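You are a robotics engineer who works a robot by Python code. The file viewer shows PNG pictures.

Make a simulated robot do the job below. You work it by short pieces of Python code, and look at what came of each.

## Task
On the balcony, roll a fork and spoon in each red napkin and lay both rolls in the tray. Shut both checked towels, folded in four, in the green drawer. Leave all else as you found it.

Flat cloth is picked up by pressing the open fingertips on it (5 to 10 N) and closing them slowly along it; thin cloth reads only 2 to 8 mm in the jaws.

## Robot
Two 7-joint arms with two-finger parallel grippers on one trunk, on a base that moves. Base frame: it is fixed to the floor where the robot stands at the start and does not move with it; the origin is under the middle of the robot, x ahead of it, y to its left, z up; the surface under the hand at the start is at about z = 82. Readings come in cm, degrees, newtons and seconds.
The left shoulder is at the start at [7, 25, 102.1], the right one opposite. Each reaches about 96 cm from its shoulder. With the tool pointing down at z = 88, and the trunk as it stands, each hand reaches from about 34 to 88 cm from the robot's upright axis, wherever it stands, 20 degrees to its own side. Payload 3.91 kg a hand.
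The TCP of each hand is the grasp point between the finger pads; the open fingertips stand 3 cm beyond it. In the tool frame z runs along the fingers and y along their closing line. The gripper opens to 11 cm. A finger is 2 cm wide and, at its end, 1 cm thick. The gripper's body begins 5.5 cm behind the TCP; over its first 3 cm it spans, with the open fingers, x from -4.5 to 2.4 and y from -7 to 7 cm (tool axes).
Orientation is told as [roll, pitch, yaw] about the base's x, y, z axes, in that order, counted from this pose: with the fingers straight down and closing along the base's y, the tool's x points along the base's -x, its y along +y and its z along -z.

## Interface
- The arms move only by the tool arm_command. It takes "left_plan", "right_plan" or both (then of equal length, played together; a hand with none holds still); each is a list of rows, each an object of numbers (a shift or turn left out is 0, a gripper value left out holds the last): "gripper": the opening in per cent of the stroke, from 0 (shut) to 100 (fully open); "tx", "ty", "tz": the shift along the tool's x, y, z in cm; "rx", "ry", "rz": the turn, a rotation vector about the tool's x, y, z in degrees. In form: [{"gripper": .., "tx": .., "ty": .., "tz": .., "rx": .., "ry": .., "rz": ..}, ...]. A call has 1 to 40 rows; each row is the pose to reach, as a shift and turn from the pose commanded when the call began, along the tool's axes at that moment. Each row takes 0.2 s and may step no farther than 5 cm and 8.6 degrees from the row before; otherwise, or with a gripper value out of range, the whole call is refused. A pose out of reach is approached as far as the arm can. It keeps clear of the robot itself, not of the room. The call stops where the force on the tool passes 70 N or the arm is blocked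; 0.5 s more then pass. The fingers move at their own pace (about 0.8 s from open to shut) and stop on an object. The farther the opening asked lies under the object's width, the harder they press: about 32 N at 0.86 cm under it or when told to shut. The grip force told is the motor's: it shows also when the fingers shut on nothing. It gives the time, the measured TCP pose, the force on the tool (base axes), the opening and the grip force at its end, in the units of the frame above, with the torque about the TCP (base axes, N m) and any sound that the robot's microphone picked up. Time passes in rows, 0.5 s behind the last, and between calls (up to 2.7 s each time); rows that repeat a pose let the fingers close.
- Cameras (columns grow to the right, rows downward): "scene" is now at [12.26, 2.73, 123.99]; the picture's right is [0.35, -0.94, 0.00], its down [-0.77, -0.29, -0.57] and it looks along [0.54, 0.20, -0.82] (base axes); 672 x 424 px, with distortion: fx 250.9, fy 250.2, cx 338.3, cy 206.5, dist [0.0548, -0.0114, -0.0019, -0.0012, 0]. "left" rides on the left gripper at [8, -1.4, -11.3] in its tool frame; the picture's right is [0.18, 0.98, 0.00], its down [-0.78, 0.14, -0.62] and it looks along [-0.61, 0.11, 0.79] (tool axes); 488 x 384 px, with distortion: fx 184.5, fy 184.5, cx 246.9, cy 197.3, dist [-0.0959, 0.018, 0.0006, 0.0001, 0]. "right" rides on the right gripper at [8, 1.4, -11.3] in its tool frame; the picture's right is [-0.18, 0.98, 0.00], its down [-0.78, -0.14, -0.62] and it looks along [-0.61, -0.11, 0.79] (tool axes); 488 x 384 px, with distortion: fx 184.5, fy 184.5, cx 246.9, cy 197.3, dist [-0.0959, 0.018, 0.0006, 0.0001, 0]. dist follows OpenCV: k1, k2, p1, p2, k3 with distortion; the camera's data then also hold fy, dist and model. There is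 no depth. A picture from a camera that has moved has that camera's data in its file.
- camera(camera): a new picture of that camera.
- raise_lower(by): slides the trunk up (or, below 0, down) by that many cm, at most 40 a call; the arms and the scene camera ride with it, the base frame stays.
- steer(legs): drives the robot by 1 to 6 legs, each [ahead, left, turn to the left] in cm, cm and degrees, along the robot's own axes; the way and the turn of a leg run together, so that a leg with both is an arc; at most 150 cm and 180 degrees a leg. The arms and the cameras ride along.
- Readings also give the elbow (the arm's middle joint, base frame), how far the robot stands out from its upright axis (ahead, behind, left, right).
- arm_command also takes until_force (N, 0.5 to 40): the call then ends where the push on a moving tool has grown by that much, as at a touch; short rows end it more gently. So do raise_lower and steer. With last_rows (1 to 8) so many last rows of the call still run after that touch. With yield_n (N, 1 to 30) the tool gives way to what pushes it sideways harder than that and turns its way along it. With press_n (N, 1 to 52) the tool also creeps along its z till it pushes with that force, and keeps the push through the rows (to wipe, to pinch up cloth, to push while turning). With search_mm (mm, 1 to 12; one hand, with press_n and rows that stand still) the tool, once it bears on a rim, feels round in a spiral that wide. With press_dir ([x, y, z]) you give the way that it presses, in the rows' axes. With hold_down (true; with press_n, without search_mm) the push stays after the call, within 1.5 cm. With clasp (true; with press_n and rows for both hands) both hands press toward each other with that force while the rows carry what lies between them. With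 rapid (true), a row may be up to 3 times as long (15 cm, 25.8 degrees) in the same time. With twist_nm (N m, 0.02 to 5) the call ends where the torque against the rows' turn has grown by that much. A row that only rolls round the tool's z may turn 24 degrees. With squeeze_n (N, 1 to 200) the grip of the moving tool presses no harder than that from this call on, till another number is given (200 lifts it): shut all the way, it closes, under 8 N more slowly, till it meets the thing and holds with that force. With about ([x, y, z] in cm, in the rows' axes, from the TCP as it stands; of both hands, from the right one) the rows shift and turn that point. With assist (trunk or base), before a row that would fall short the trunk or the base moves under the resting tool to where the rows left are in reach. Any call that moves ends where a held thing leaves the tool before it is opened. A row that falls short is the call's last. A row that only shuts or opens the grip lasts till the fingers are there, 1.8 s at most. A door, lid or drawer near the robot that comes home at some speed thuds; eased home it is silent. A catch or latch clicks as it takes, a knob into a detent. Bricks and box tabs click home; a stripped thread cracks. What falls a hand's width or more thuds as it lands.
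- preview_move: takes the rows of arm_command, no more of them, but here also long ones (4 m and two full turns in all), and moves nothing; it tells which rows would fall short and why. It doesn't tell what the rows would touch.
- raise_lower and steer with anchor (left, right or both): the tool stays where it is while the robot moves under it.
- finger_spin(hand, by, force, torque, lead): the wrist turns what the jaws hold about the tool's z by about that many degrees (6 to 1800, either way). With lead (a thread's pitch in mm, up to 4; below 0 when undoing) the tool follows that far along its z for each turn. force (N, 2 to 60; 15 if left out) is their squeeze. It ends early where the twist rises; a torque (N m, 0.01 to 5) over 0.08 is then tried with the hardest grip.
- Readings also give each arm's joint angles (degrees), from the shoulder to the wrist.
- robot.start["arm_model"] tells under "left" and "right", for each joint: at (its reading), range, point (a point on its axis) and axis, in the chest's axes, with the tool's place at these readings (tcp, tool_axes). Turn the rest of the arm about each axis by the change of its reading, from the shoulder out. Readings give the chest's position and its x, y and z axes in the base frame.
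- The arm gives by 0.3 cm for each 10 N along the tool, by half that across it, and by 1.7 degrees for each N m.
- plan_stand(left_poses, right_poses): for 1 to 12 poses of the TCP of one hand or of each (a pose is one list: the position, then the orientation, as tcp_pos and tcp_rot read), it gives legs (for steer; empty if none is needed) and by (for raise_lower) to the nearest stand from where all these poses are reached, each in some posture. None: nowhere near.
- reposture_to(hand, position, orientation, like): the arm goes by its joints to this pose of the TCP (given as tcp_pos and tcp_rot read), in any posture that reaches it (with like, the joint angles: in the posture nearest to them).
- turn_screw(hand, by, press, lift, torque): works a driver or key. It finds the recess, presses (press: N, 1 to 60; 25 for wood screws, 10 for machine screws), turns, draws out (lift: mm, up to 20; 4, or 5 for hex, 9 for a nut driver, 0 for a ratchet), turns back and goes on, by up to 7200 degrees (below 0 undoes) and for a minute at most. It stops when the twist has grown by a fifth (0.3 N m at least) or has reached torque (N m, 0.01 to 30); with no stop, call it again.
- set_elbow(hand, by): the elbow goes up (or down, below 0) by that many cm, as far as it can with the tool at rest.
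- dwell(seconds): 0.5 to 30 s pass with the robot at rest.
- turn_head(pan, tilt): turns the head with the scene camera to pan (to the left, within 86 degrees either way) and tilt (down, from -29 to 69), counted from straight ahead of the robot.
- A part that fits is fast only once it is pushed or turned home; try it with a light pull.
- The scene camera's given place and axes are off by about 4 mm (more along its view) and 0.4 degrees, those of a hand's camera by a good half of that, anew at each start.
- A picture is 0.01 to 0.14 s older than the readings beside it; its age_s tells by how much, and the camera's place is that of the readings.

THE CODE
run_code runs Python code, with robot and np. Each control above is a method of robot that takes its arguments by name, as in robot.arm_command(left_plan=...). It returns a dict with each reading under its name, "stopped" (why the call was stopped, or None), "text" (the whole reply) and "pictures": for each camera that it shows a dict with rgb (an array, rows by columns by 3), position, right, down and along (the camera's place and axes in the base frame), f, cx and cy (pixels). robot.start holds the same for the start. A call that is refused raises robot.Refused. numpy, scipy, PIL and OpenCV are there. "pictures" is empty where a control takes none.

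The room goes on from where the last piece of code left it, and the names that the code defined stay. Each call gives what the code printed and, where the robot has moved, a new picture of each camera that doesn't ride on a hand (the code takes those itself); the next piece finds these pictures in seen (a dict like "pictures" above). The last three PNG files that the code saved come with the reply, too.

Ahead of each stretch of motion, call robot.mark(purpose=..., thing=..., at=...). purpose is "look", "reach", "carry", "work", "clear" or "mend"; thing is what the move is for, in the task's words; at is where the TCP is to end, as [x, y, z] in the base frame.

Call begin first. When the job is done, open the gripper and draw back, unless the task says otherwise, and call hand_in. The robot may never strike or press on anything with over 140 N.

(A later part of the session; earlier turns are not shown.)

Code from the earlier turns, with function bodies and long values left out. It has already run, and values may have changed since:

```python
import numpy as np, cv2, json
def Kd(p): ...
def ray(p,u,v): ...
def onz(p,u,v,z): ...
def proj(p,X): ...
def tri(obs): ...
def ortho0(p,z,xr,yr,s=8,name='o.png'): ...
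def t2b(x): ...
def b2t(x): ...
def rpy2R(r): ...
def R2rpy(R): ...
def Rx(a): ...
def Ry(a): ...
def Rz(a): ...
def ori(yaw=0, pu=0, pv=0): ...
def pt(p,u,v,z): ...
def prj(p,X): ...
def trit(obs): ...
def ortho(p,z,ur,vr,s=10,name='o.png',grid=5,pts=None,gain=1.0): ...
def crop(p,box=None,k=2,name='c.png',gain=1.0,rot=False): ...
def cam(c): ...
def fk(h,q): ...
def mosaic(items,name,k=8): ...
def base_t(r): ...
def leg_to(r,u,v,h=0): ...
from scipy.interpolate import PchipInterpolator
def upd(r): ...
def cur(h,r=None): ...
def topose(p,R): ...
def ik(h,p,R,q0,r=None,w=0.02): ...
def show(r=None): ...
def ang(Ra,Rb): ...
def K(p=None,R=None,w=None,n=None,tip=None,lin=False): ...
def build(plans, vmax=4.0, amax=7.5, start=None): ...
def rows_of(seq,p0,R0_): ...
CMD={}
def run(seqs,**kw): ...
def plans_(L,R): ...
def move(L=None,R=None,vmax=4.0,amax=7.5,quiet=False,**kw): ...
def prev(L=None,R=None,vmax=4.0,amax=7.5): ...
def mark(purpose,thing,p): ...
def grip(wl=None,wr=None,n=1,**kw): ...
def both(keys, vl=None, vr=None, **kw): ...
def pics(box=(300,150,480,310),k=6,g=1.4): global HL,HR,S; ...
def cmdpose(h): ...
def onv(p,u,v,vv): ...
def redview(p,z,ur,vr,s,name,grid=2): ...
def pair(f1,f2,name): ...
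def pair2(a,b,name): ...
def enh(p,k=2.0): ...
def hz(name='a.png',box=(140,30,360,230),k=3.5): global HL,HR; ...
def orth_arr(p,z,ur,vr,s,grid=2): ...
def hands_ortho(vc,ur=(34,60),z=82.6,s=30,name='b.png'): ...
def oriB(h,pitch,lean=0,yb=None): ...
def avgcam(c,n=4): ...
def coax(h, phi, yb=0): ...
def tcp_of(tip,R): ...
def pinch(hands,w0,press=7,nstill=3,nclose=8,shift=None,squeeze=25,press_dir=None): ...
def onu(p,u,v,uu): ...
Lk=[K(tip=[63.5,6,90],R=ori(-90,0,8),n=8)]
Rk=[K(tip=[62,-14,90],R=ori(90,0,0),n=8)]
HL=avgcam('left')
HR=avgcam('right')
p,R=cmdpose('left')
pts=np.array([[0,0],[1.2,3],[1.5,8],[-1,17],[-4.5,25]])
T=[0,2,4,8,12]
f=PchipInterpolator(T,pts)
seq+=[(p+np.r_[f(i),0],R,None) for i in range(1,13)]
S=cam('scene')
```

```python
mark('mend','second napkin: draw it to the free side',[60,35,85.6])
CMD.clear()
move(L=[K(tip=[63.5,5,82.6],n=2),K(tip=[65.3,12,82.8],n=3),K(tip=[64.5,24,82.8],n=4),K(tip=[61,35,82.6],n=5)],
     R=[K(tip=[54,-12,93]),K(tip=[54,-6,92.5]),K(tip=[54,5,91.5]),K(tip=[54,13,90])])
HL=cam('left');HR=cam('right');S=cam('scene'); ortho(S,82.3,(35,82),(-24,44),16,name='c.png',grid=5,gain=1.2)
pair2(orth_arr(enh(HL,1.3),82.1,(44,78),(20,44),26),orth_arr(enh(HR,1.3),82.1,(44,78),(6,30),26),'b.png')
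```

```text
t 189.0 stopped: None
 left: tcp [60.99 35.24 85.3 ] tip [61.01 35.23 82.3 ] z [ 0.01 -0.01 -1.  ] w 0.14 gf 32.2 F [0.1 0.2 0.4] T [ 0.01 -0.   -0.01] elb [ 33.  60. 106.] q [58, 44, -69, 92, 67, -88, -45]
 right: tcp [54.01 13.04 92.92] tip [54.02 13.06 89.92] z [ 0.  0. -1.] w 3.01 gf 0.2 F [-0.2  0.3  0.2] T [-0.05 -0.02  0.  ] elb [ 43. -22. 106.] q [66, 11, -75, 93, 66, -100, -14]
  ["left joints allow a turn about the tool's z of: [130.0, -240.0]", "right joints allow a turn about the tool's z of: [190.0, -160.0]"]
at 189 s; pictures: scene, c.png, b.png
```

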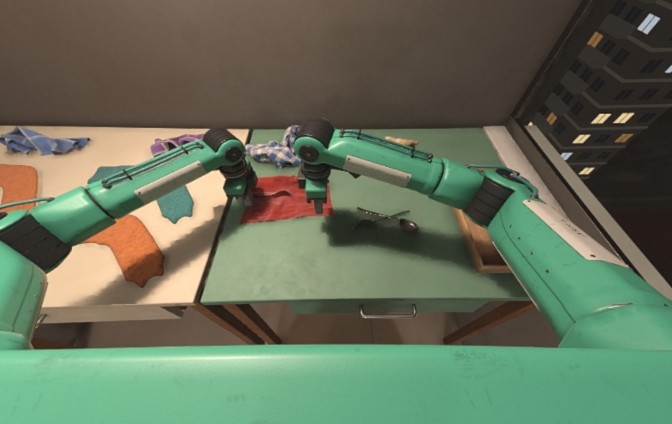

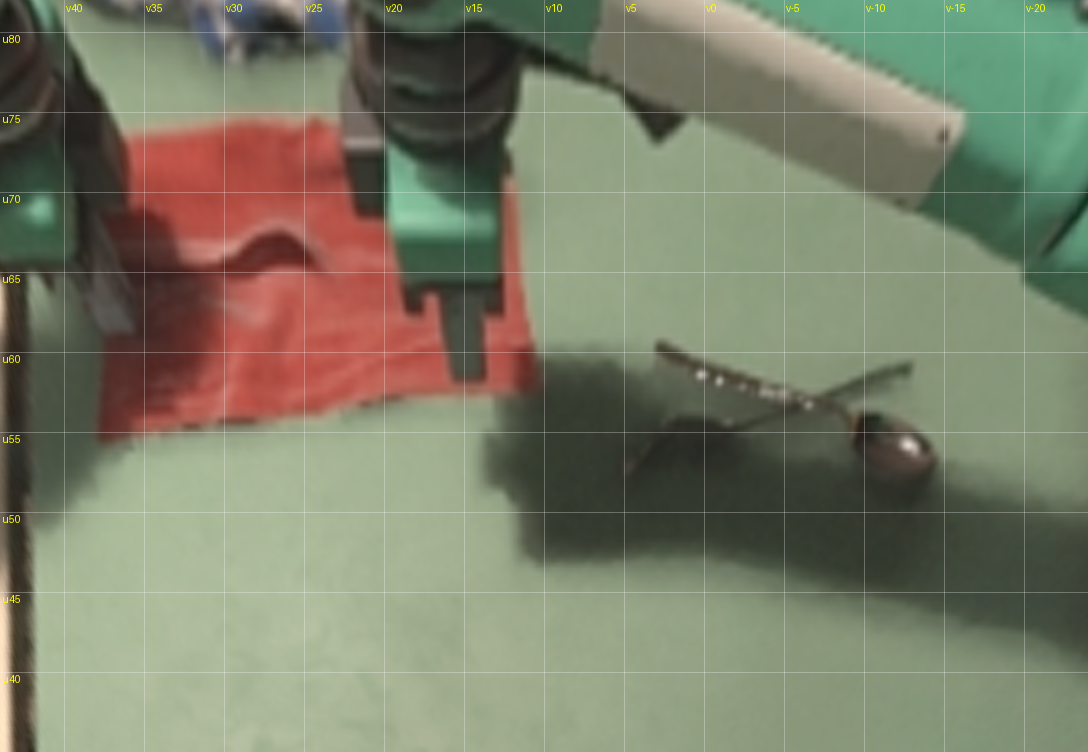

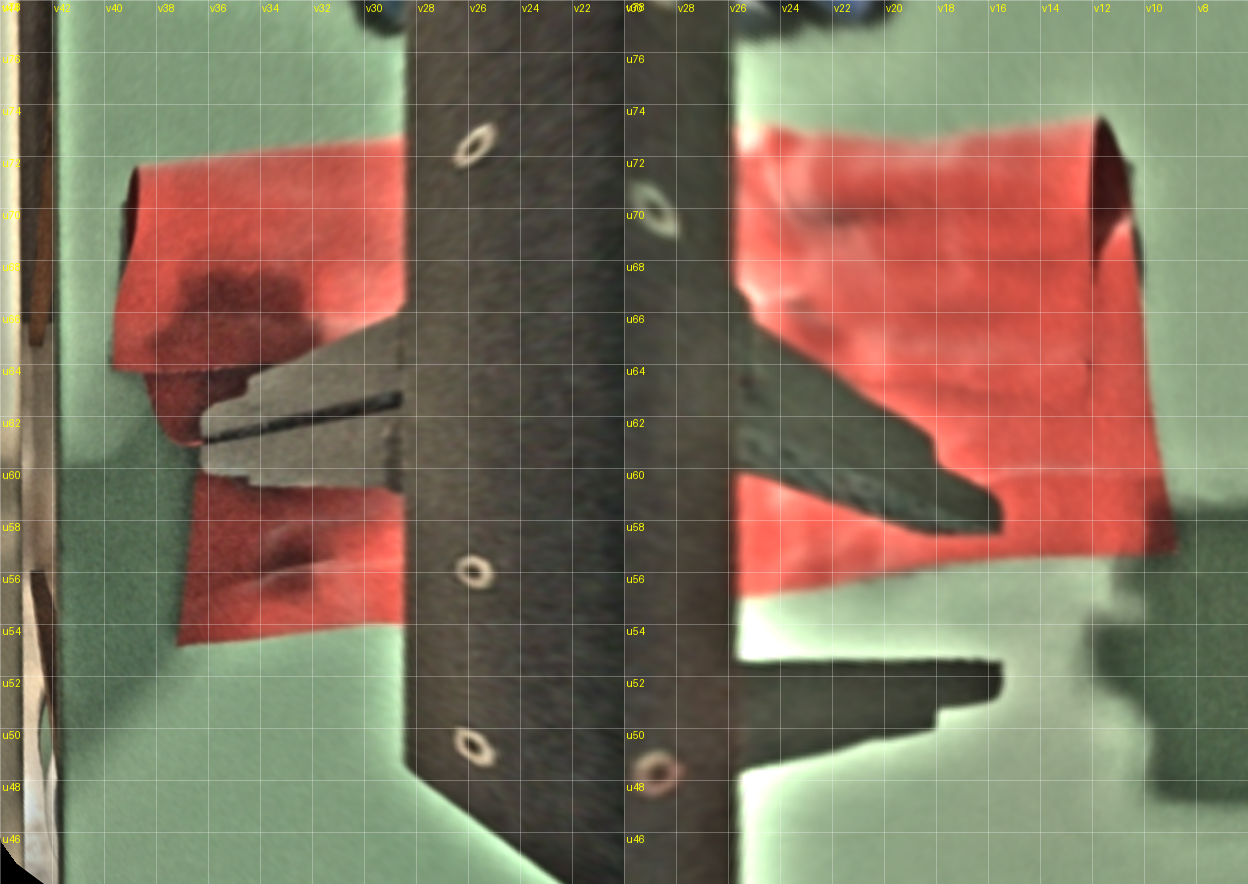

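```python
mark('mend','second napkin: near corners',[59.1,12.3,85])
move(L=[K(tip=[61,35.2,82.5],w=2.5,n=2),K(tip=[60,35,84.6],w=3.4,n=2),K(tip=[56.3,34.1,84.3],n=2),K(tip=[55.9,34,82.2],n=2)],
     R=[K(tip=[55.5,12.7,88],w=3.4),K(tip=[58,12.4,85.5]),K(tip=[59,12.3,83.5]),K(tip=[59.1,12.3,82.1])],quiet=True,squeeze_n=200)
r=pinch(['left','right'],3.4,nclose=7)
hz('a.png')
```

```text
t 201.2 stopped: None
 left: tcp [55.96 33.79 84.88] tip [55.97 33.77 81.88] z [ 0.   -0.01 -1.  ] w 0.21 gf 32.0 F [-0.5 -0.4  7.7] T [-0.04  0.07  0.  ] elb [ 31.  61. 106.] q [54, 46, -69, 101, 65, -88, -39]
 right: tcp [58.96 12.33 84.81] tip [58.96 12.35 81.81] z [-0.    0.01 -1.  ] w 0.17 gf 32.2 F [-0.1  0.4  8.9] T [-0.1   0.05  0.03] elb [ 42. -21. 104.] q [62, 10, -78, 79, 62, -91, -24]
  ["left joints allow a turn about the tool's z of: [130.0, -230.0]", "right joints allow a turn about the tool's z of: [220.0, -150.0]"]
at 201 s; pictures: scene, a.png
```

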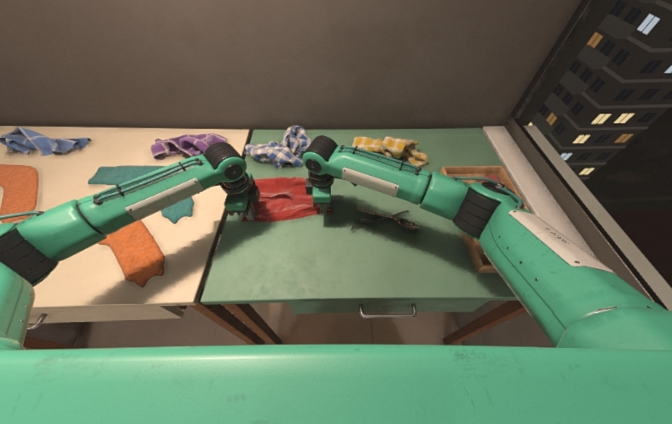

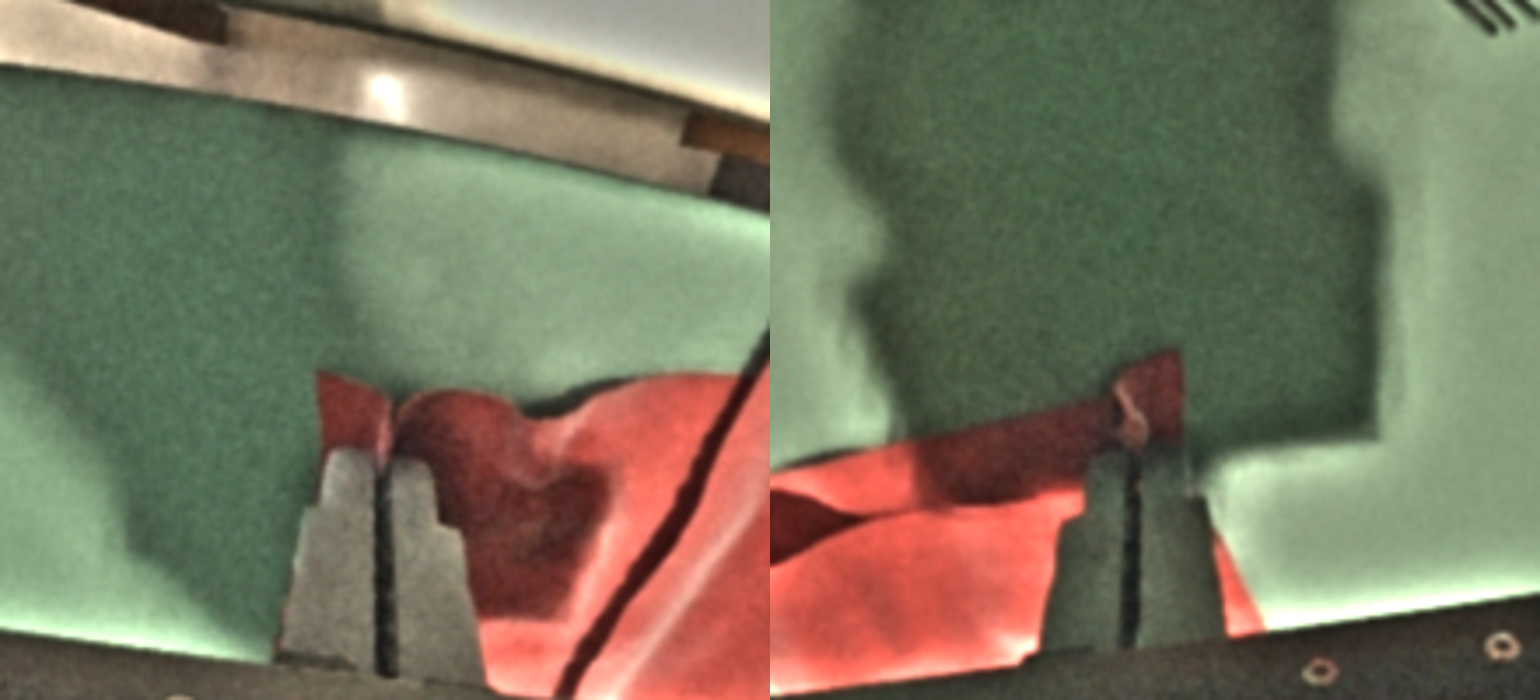

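```python
mark('mend','second napkin: hang it open',[63,13,113])
CMD.clear()
Lk=[K(tip=[56.8,33.9,86],n=2),K(tip=[61,34.6,97],n=4),K(tip=[63,35,110],R=ori(-90,-15),n=5)]
Rk=[K(tip=[59,12.3,86]),K(tip=[61.5,12.8,97]),K(tip=[63,13.2,110],R=ori(90,-15))]
prev(Lk,Rk); move(Lk,Rk)
S=cam('scene'); crop(S,(180,60,400,280),5,name='c.png',gain=1.3); hz('a.png',box=(100,0,400,260),k=2.6)
```

```text
11 rows: every row is in reach
t 204.5 stopped: None
 left: tcp [ 62.11  34.98 112.8 ] tip [ 62.88  34.98 109.9 ] z [ 0.26 -0.   -0.97] w 0.17 gf 32.2 F [ 0.2  0.1 -0.7] T [-0.07  0.02 -0.01] elb [ 35.  62. 118.] q [80, 47, -62, 104, 75, -102, -39]
 right: tcp [ 62.2   13.15 112.81] tip [ 62.97  13.15 109.91] z [ 0.26  0.   -0.97] w 0.17 gf 32.1 F [-0.1  0.6 -0.2] T [-0.04  0.02  0.  ] elb [ 46. -21. 122.] q [88, 10, -74, 87, 73, -101, -17]
  ["left joints allow a turn about the tool's z of: [130.0, -210.0]", "right joints allow a turn about the tool's z of: [190.0, -150.0]"]
at 206 s; pictures: scene, c.png, a.png
```

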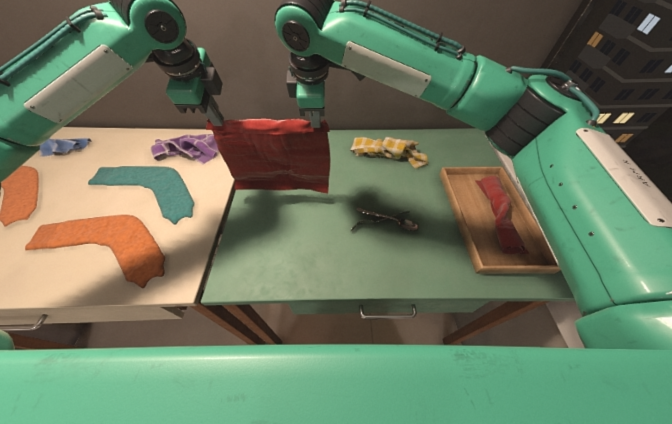

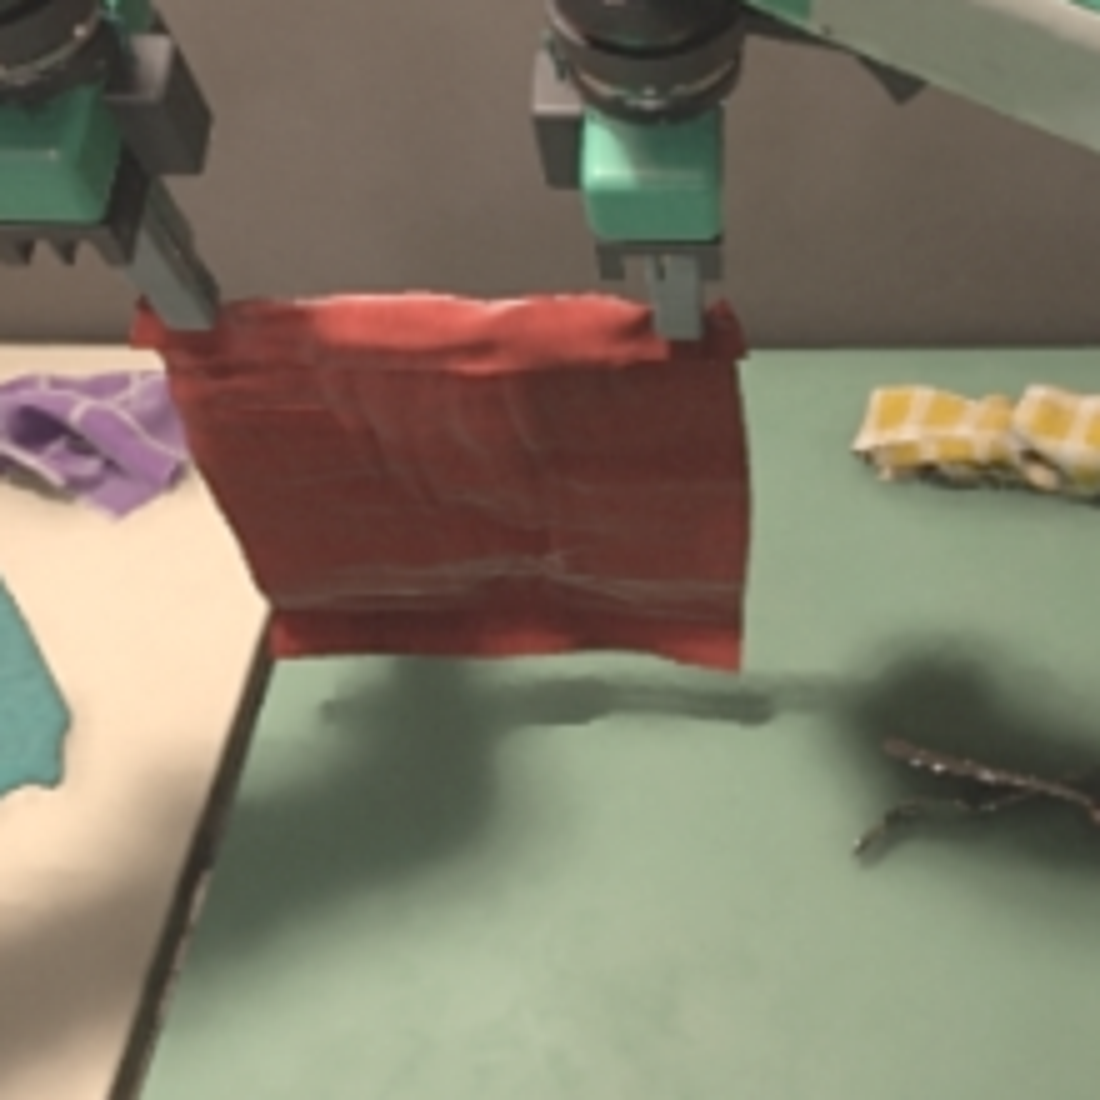

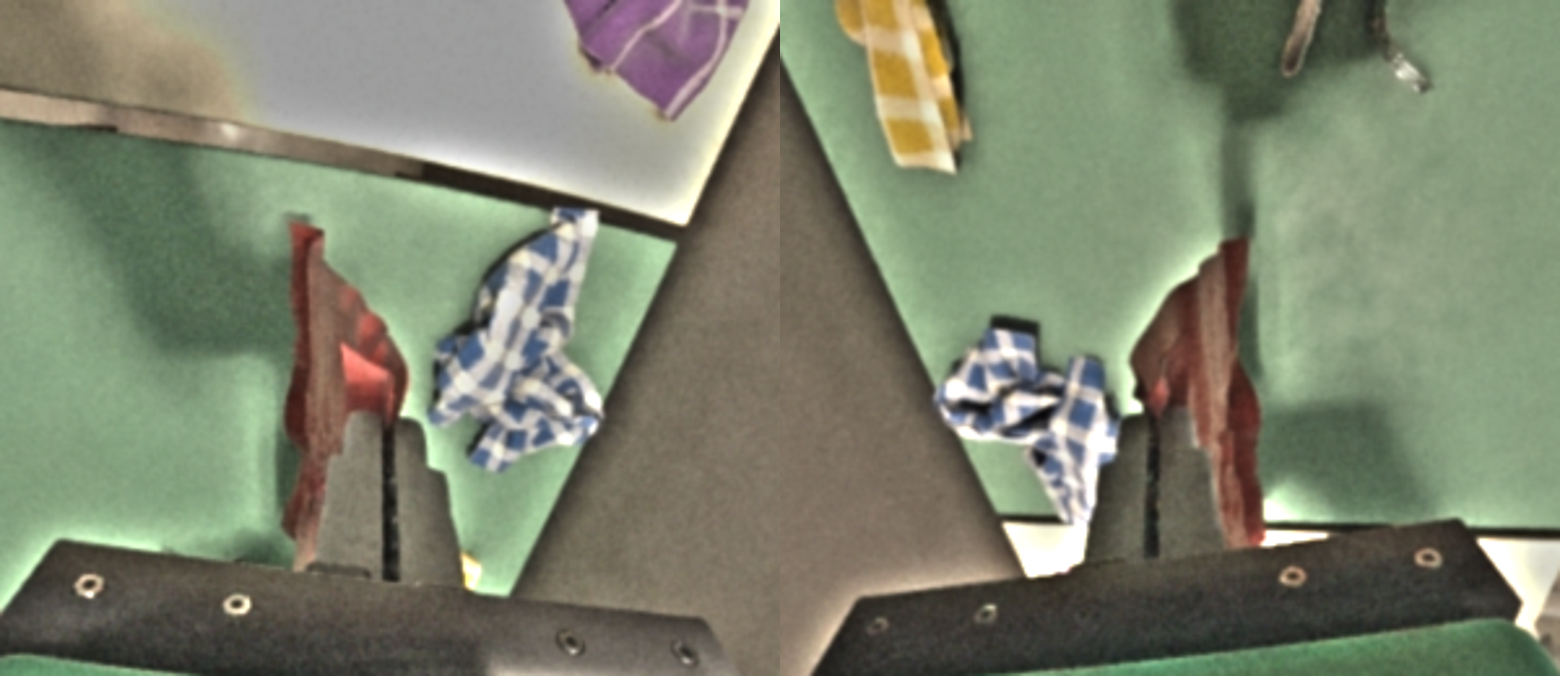

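```python
mark('mend','second napkin: lay it flat',[42,13,86])
VL,VR=35.0,13.15
keys=[(67.5,107.6,-15,None,3),(63.5,104,-15,None,2),(54.5,95.3,-15,None,5),(46,86.5,-15,None,5),(41.8,82.6,-15,None,3)]
both(keys,pre=True); both(keys,quiet=True)
mark('clear','second napkin',[52,-8,94])
both([(41.6,82.8,-15,2.4,2),(41.5,82.8,-15,None,1),(39.8,84.8,-15,2.8,2)],squeeze_n=200,quiet=True)
move(L=[K(tip=[42,31,89],R=ori(-90,-8),n=3),K(tip=[52,6,91],R=ori(-90,0),w=3,n=8)],R=[K(tip=[42,8,89],R=ori(90,-8)),K(tip=[55,-9,91],R=ori(90,0),w=3)])
HL=avgcam('left');HR=avgcam('right');S=cam('scene'); ortho(S,82.1,(30,75),(-24,44),16,name='c.png',grid=5,gain=1.2)
pair2(orth_arr(HL,82.1,(44,66),(-8,12),34),orth_arr(HR,82.1,(44,66),(-18,4),34),'b.png'); hz('a.png',box=(140,40,360,230),k=3.5)
```

```text
18 rows: every row is in reach
t 215.9 stopped: None
 left: tcp [52.02  6.13 94.12] tip [52.02  6.13 91.12] z [ 0.  0. -1.] w 3.08 gf 0.1 F [ 0.   0.1 -0.3] T [-0.01  0.    0.  ] elb [ 43.  42. 108.] q [68, 15, -78, 99, 70, -99, -10]
 right: tcp [55.05 -8.84 93.92] tip [55.05 -8.82 90.92] z [-0.    0.01 -1.  ] w 3.08 gf 0.1 F [0.  0.  0.1] T [-0.   -0.01  0.01] elb [ 37. -41. 113.] q [72, 41, -80, 107, 76, -91, -27]
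  ["left joints allow a turn about the tool's z of: [160.0, -190.0]", "right joints allow a turn about the tool's z of: [210.0, -140.0]"]
at 216 s; pictures: scene, c.png, b.png, a.png
```

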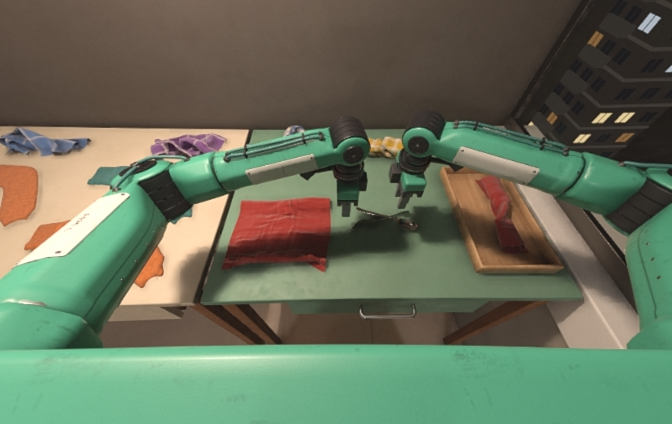

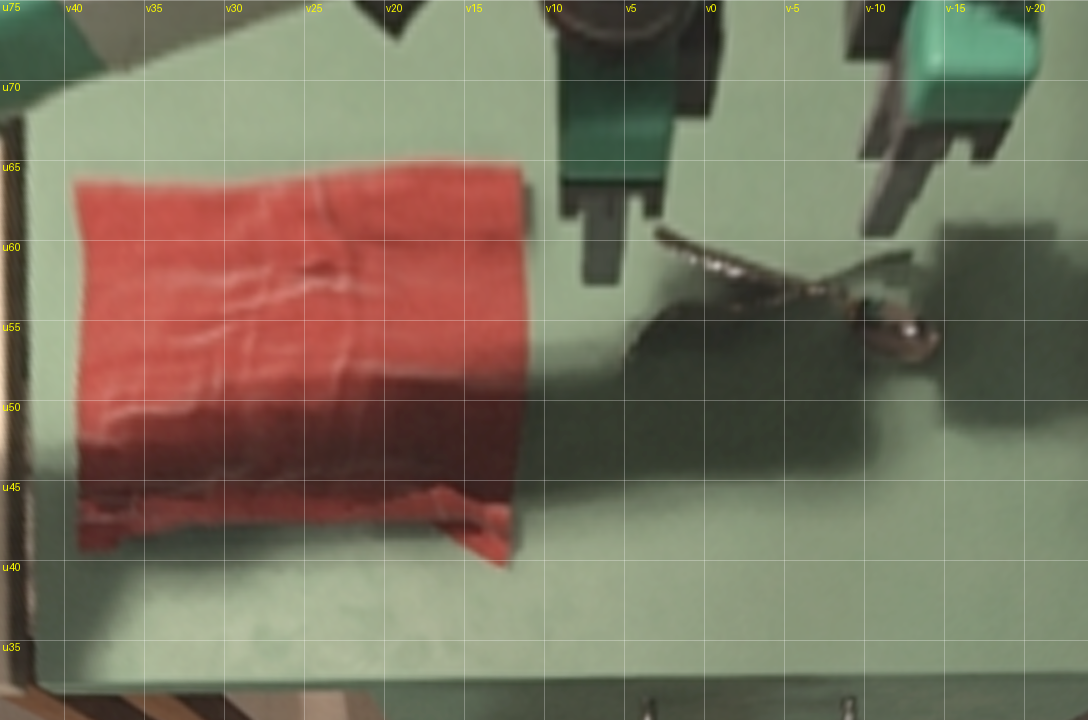

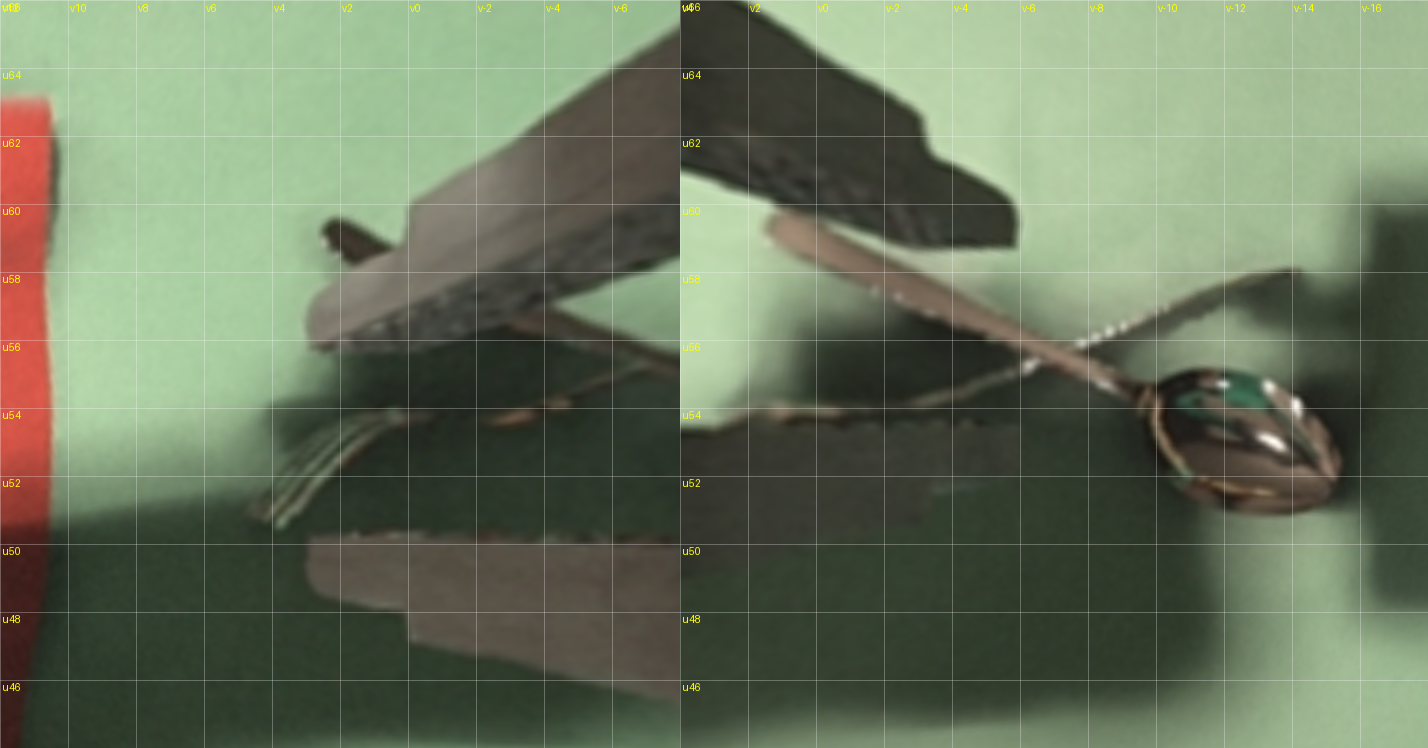

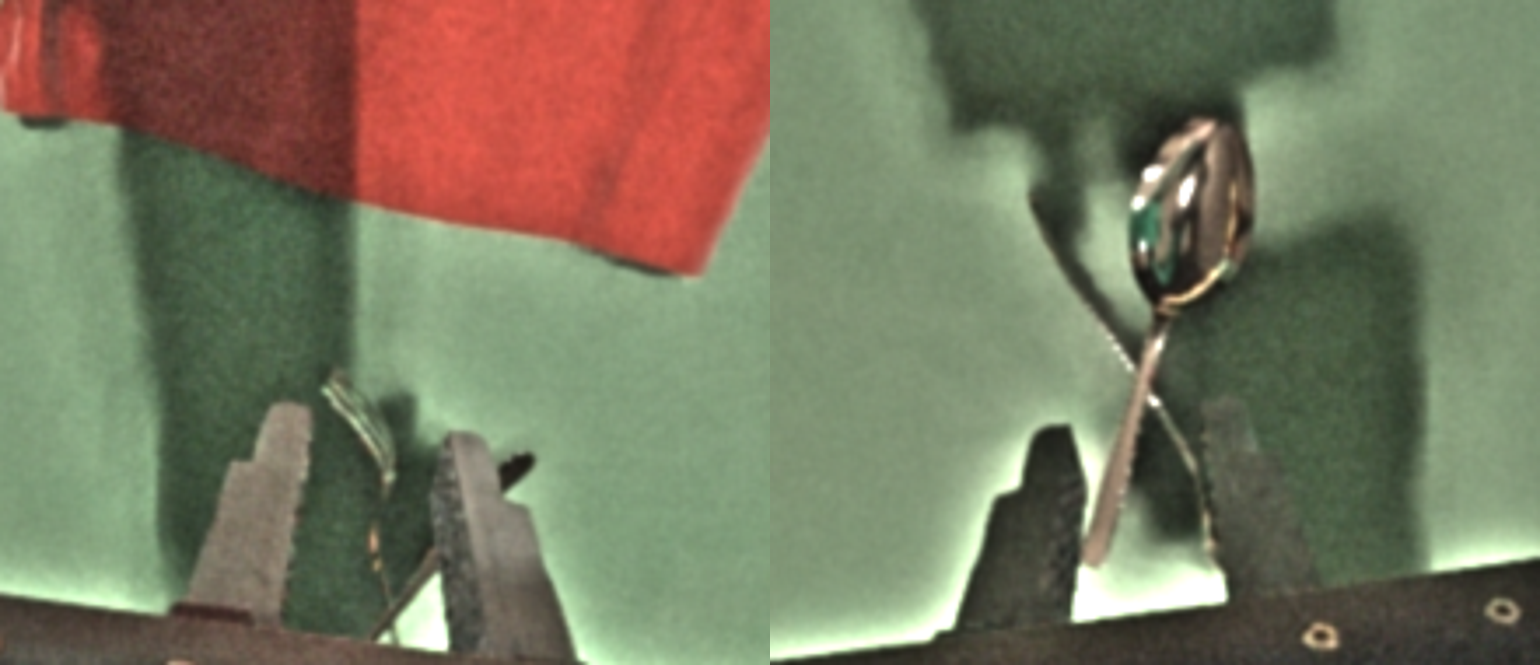

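```python
mark('reach','spoon for the second napkin',[57.2,-2.8,85])
move(L=[K(tip=[56.6,-1.8,86.5],R=ori(-110),w=2.3,n=4),K(tip=[57.15,-2.8,84],R=ori(-113.3),n=2)],R=[K(tip=[55,-17,91]),K(tip=[55,-18,91])],quiet=True)
HL=cam('left'); crop(enh(HL,1.3),(140,40,360,230),5,name='b.png')
print('jaw centre px',prj(HL,[57.15,-2.8,82.6]))
move(L=[K(tip=[57.15,-2.8,82.05],n=3)],quiet=True)
r=grip(0,None,squeeze_n=25)
HL=cam('left'); crop(enh(HL,1.3),(140,40,360,230),5,name='a.png')
```

```text
jaw centre px [[245.33385312 163.06003146]]
t 219.5 stopped: None
 left: tcp [57.13 -2.7  85.1 ] tip [57.13 -2.71 82.1 ] z [-0. -0. -1.] w 0.94 gf 23.6 F [0.2 0.2 0.2] T [0.   0.03 0.  ] elb [ 44.  32. 106.] q [66, 0, -84, 73, 66, -88, -41]
 right: tcp [ 54.95 -18.06  94.  ] tip [ 54.95 -18.04  91.  ] z [-0.    0.01 -1.  ] w 3.08 gf 0.0 F [-0.2  0.3  0.1] T [-0.05 -0.03  0.01] elb [ 31. -47. 114.] q [70, 52, -78, 108, 78, -90, -36]
  ["left joints allow a turn about the tool's z of: [130.0, -230.0]"]
at 220 s; pictures: scene, b.png, a.png
```

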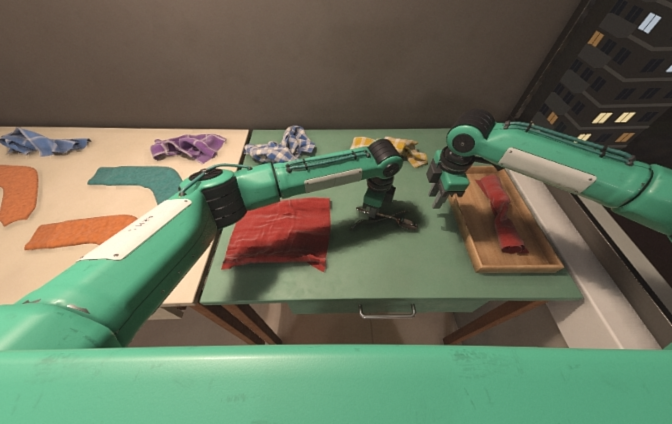

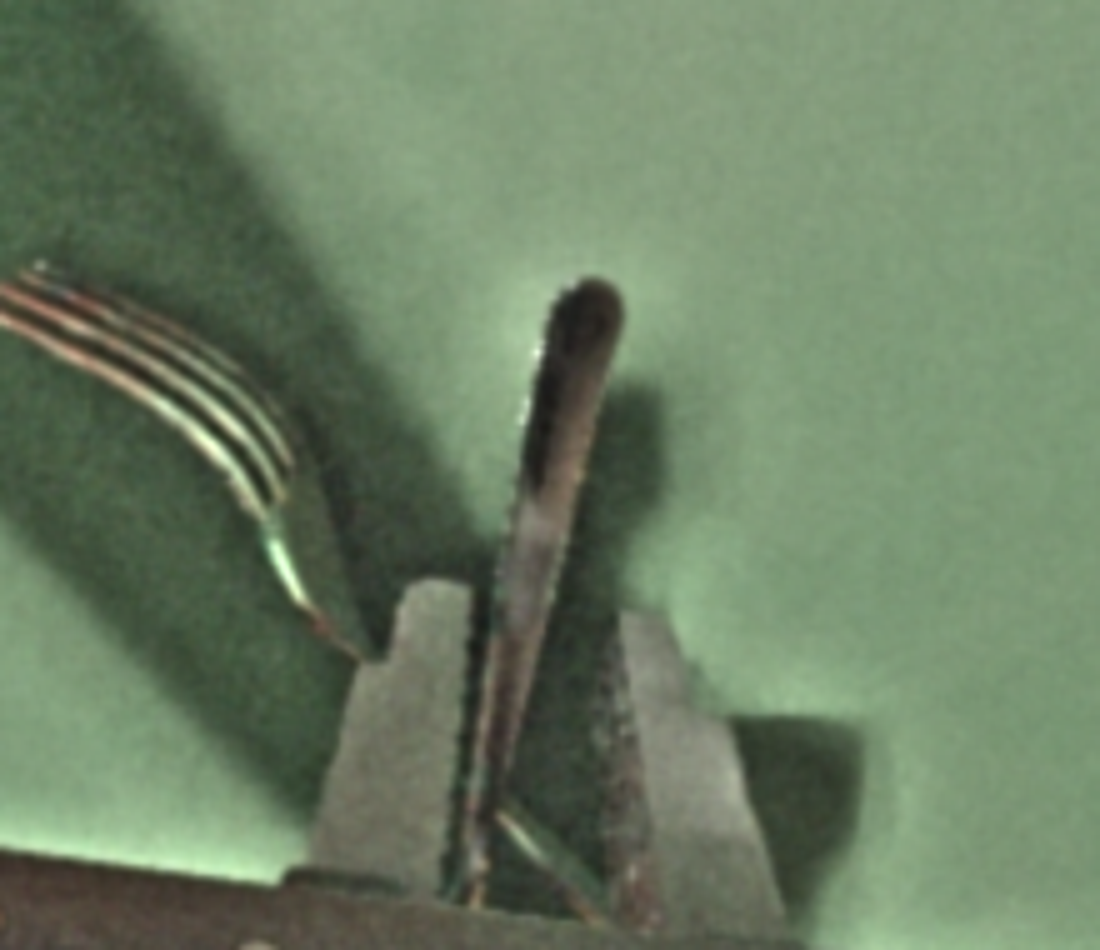

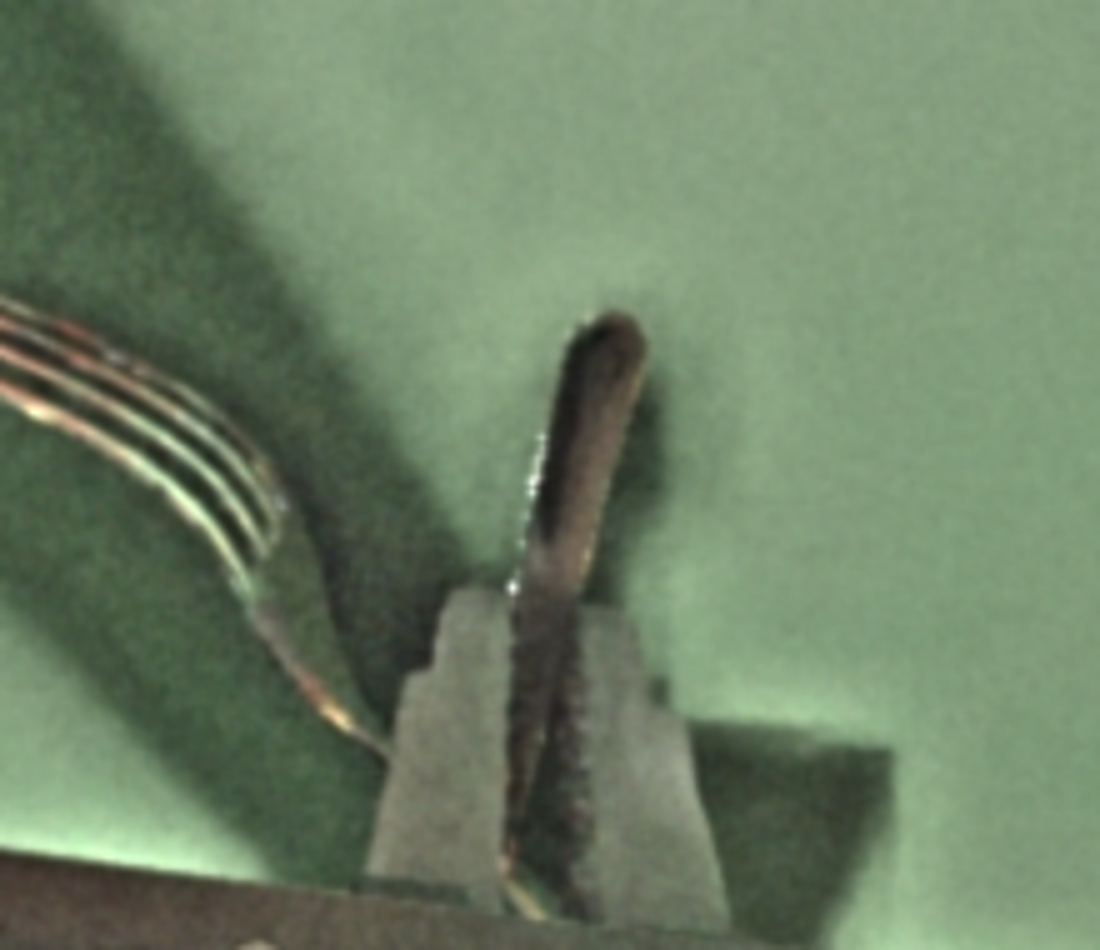

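```python
mark('carry','spoon onto the second napkin',[53.5,29.1,88])
move(L=[K(tip=[57.1,-2,86],n=3),K(tip=[55.5,13,88],R=ori(-101),n=5),K(tip=[53.6,29.1,85.5],R=ori(-90),n=6)],
     R=[K(tip=[55,-17.5,91]),K(tip=[55,-12,90],R=ori(98)),K(tip=[55,-6,87.5],R=ori(108),w=3.2)])
HL=avgcam('left');HR=avgcam('right');S=avgcam('scene')
pair2(orth_arr(enh(HL,1.5),82.1,(34,68),(20,42),26),orth_arr(HR,82.1,(40,74),(-20,8),26),'b.png'); hz('a.png',box=(100,20,400,240),k=2.6); crop(S,(200,180,350,290),8,name='c.png',gain=1.2)
```

```text
t 223.5 stopped: None
 left: tcp [53.74 29.06 88.54] tip [53.74 29.07 85.54] z [ 0.  0. -1.] w 0.94 gf 23.1 F [-0.   0.2 -0.4] T [ 0.02 -0.01  0.  ] elb [ 34.  60. 109.] q [63, 45, -77, 107, 70, -89, -29]
 right: tcp [55.07 -6.02 90.52] tip [55.07 -6.03 87.52] z [-0.   -0.01 -1.  ] w 3.08 gf 0.1 F [-0.1  0.1  0.1] T [-0.02 -0.    0.02] elb [ 38. -39. 111.] q [70, 37, -83, 104, 73, -89, -42]
  ["left joints allow a turn about the tool's z of: [140.0, -210.0]", "right joints allow a turn about the tool's z of: [230.0, -130.0]"]
at 224 s; pictures: scene, b.png, a.png, c.png
```

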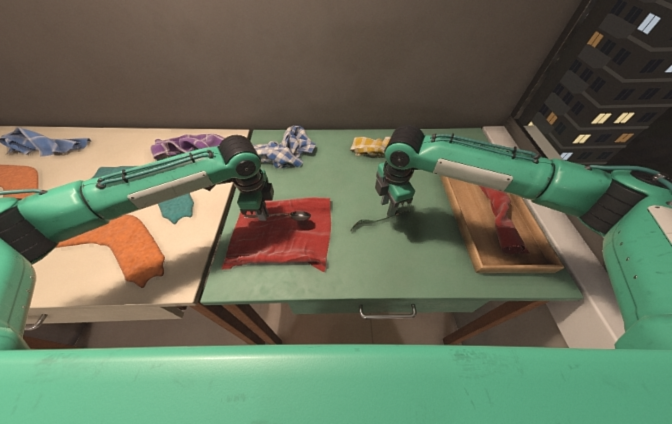

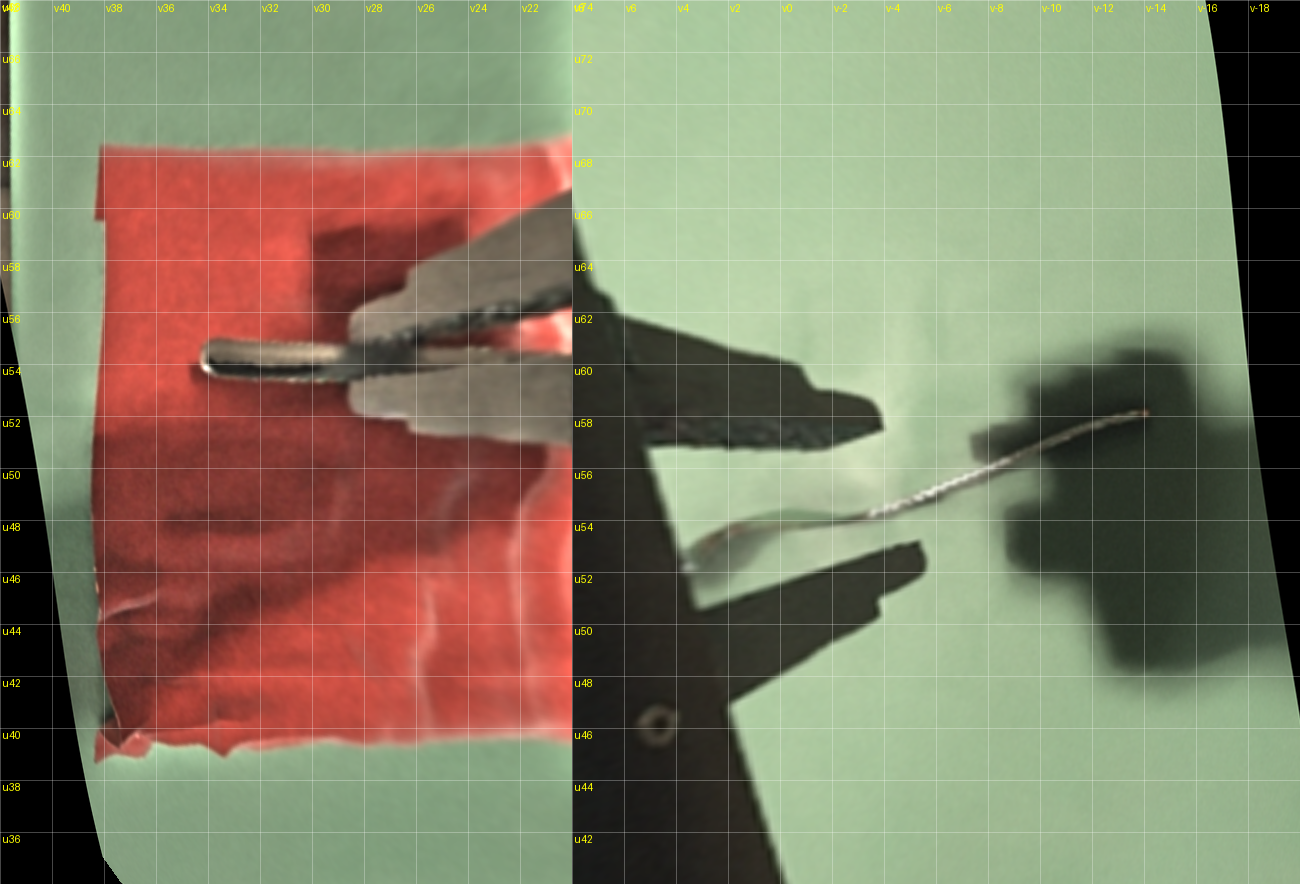

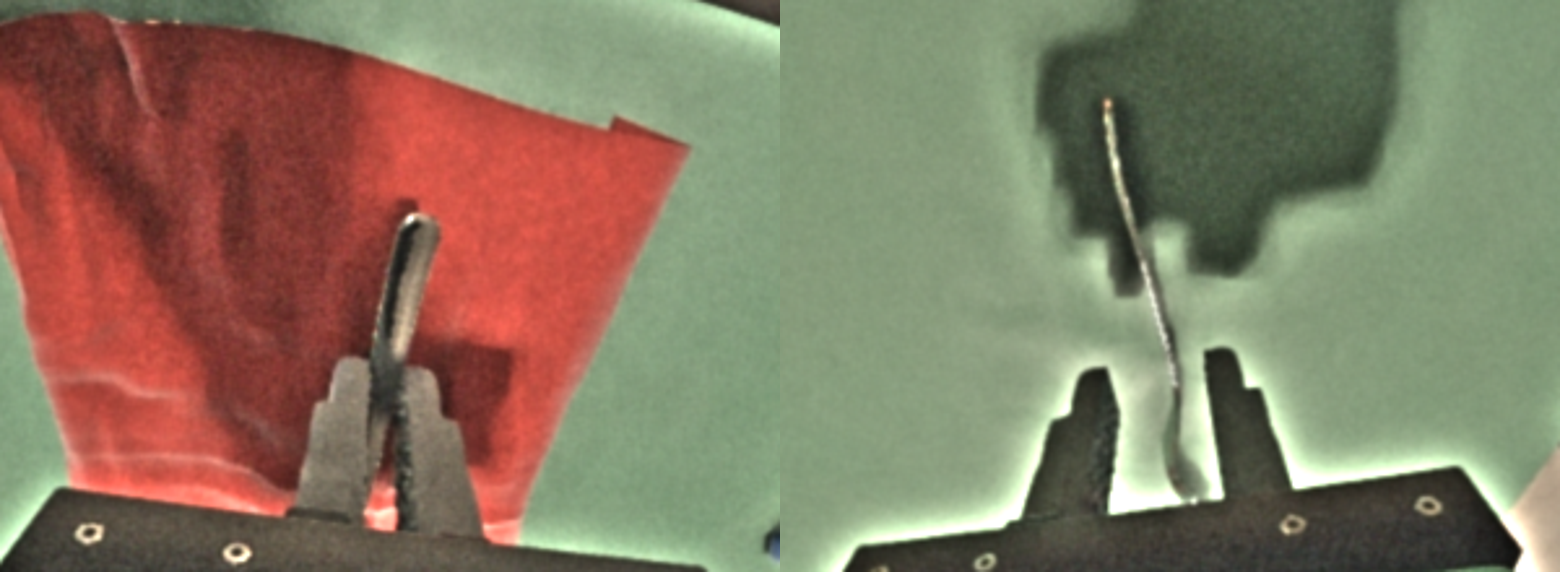

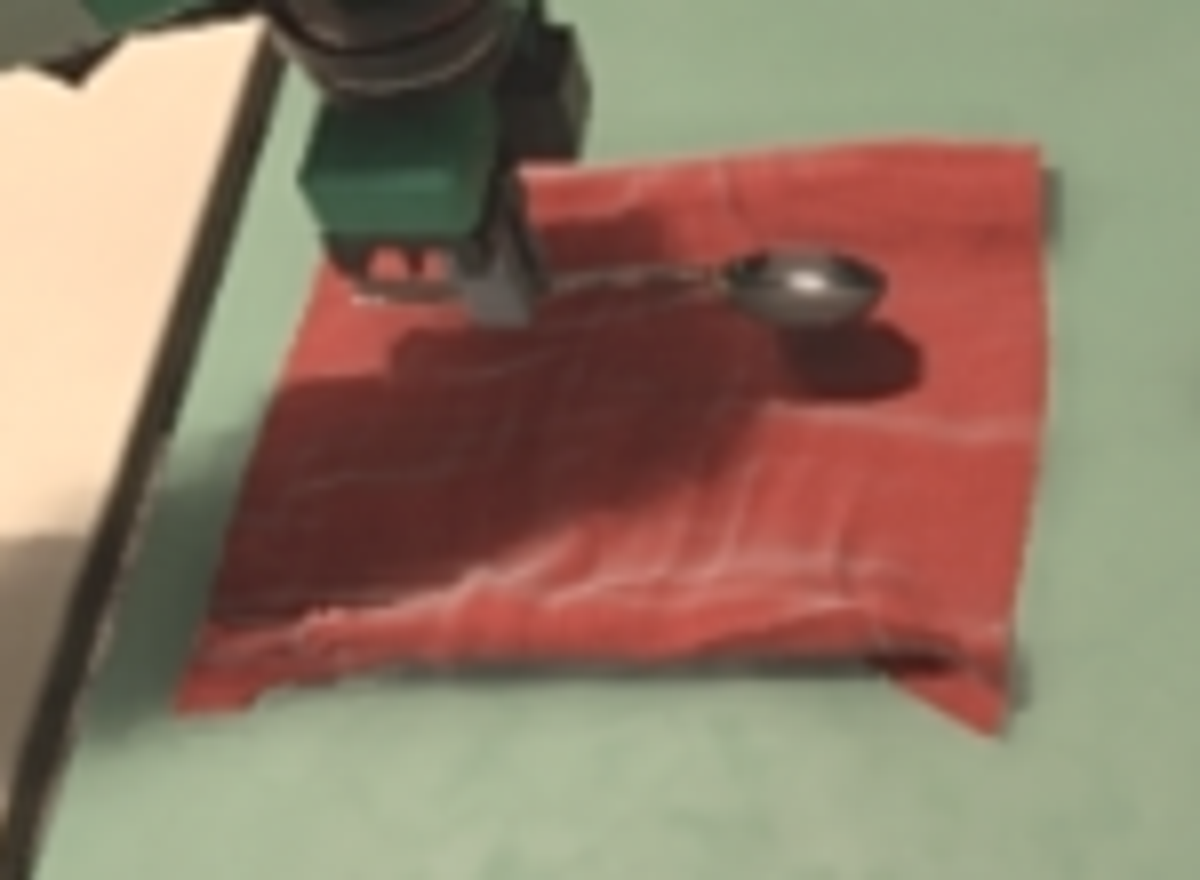

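```python
mark('carry','spoon onto the second napkin',[54.3,29.1,85.4])
move(L=[K(tip=[54.3,29.1,82.4],n=4)],R=[K(tip=[54.85,-5.4,82.0],R=ori(110),n=4)],quiet=True)
mark('reach','fork for the second napkin',[54.85,-5.4,85])
r=move(L=[K(w=2.8,n=2),K(n=3)],R=[K(w=0,n=2),K(n=3)],squeeze_n=22)
r=move(L=[K(tip=[54.5,29.5,86],n=3)],R=[K(n=3)])
hz('a.png',box=(100,20,400,240),k=2.6)
```

```text
t 226.8 stopped: None
 left: tcp [54.23 29.05 85.33] tip [54.22 29.05 82.33] z [-0.  0. -1.] w 2.83 gf 0.1 F [0.1 0.2 0.1] T [-0.01  0.    0.  ] elb [ 34.  60. 107.] q [60, 44, -78, 104, 67, -87, -31]
 right: tcp [54.88 -5.42 85.05] tip [54.87 -5.42 82.05] z [-0.  0. -1.] w 0.24 gf 19.7 F [ 0.1 -0.3  2.9] T [-0.05  0.03  0.02] elb [ 37. -38. 108.] q [66, 36, -85, 101, 69, -84, -45]
  ["left joints allow a turn about the tool's z of: [140.0, -220.0]", "right joints allow a turn about the tool's z of: [240.0, -130.0]"]
t 227.8 stopped: None
 left: tcp [54.54 29.52 89.08] tip [54.54 29.52 86.08] z [-0.  0. -1.] w 2.83 gf 0.0 F [-0.   0.2 -0.2] T [-0.01 -0.01 -0.01] elb [ 34.  60. 109.] q [63, 44, -76, 106, 70, -90, -31]
 right: tcp [54.88 -5.42 85.05] tip [54.87 -5.42 82.05] z [-0.  0. -1.] w 0.24 gf 19.6 F [ 0.4 -0.5  3.1] T [-0.06 -0.02 -0.02] elb [ 37. -38. 108.] q [66, 36, -85, 101, 69, -84, -45]
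  ["left joints allow a turn about the tool's z of: [140.0, -220.0]", "right joints allow a turn about the tool's z of: [240.0, -130.0]"]
at 228 s; pictures: scene, a.png
```

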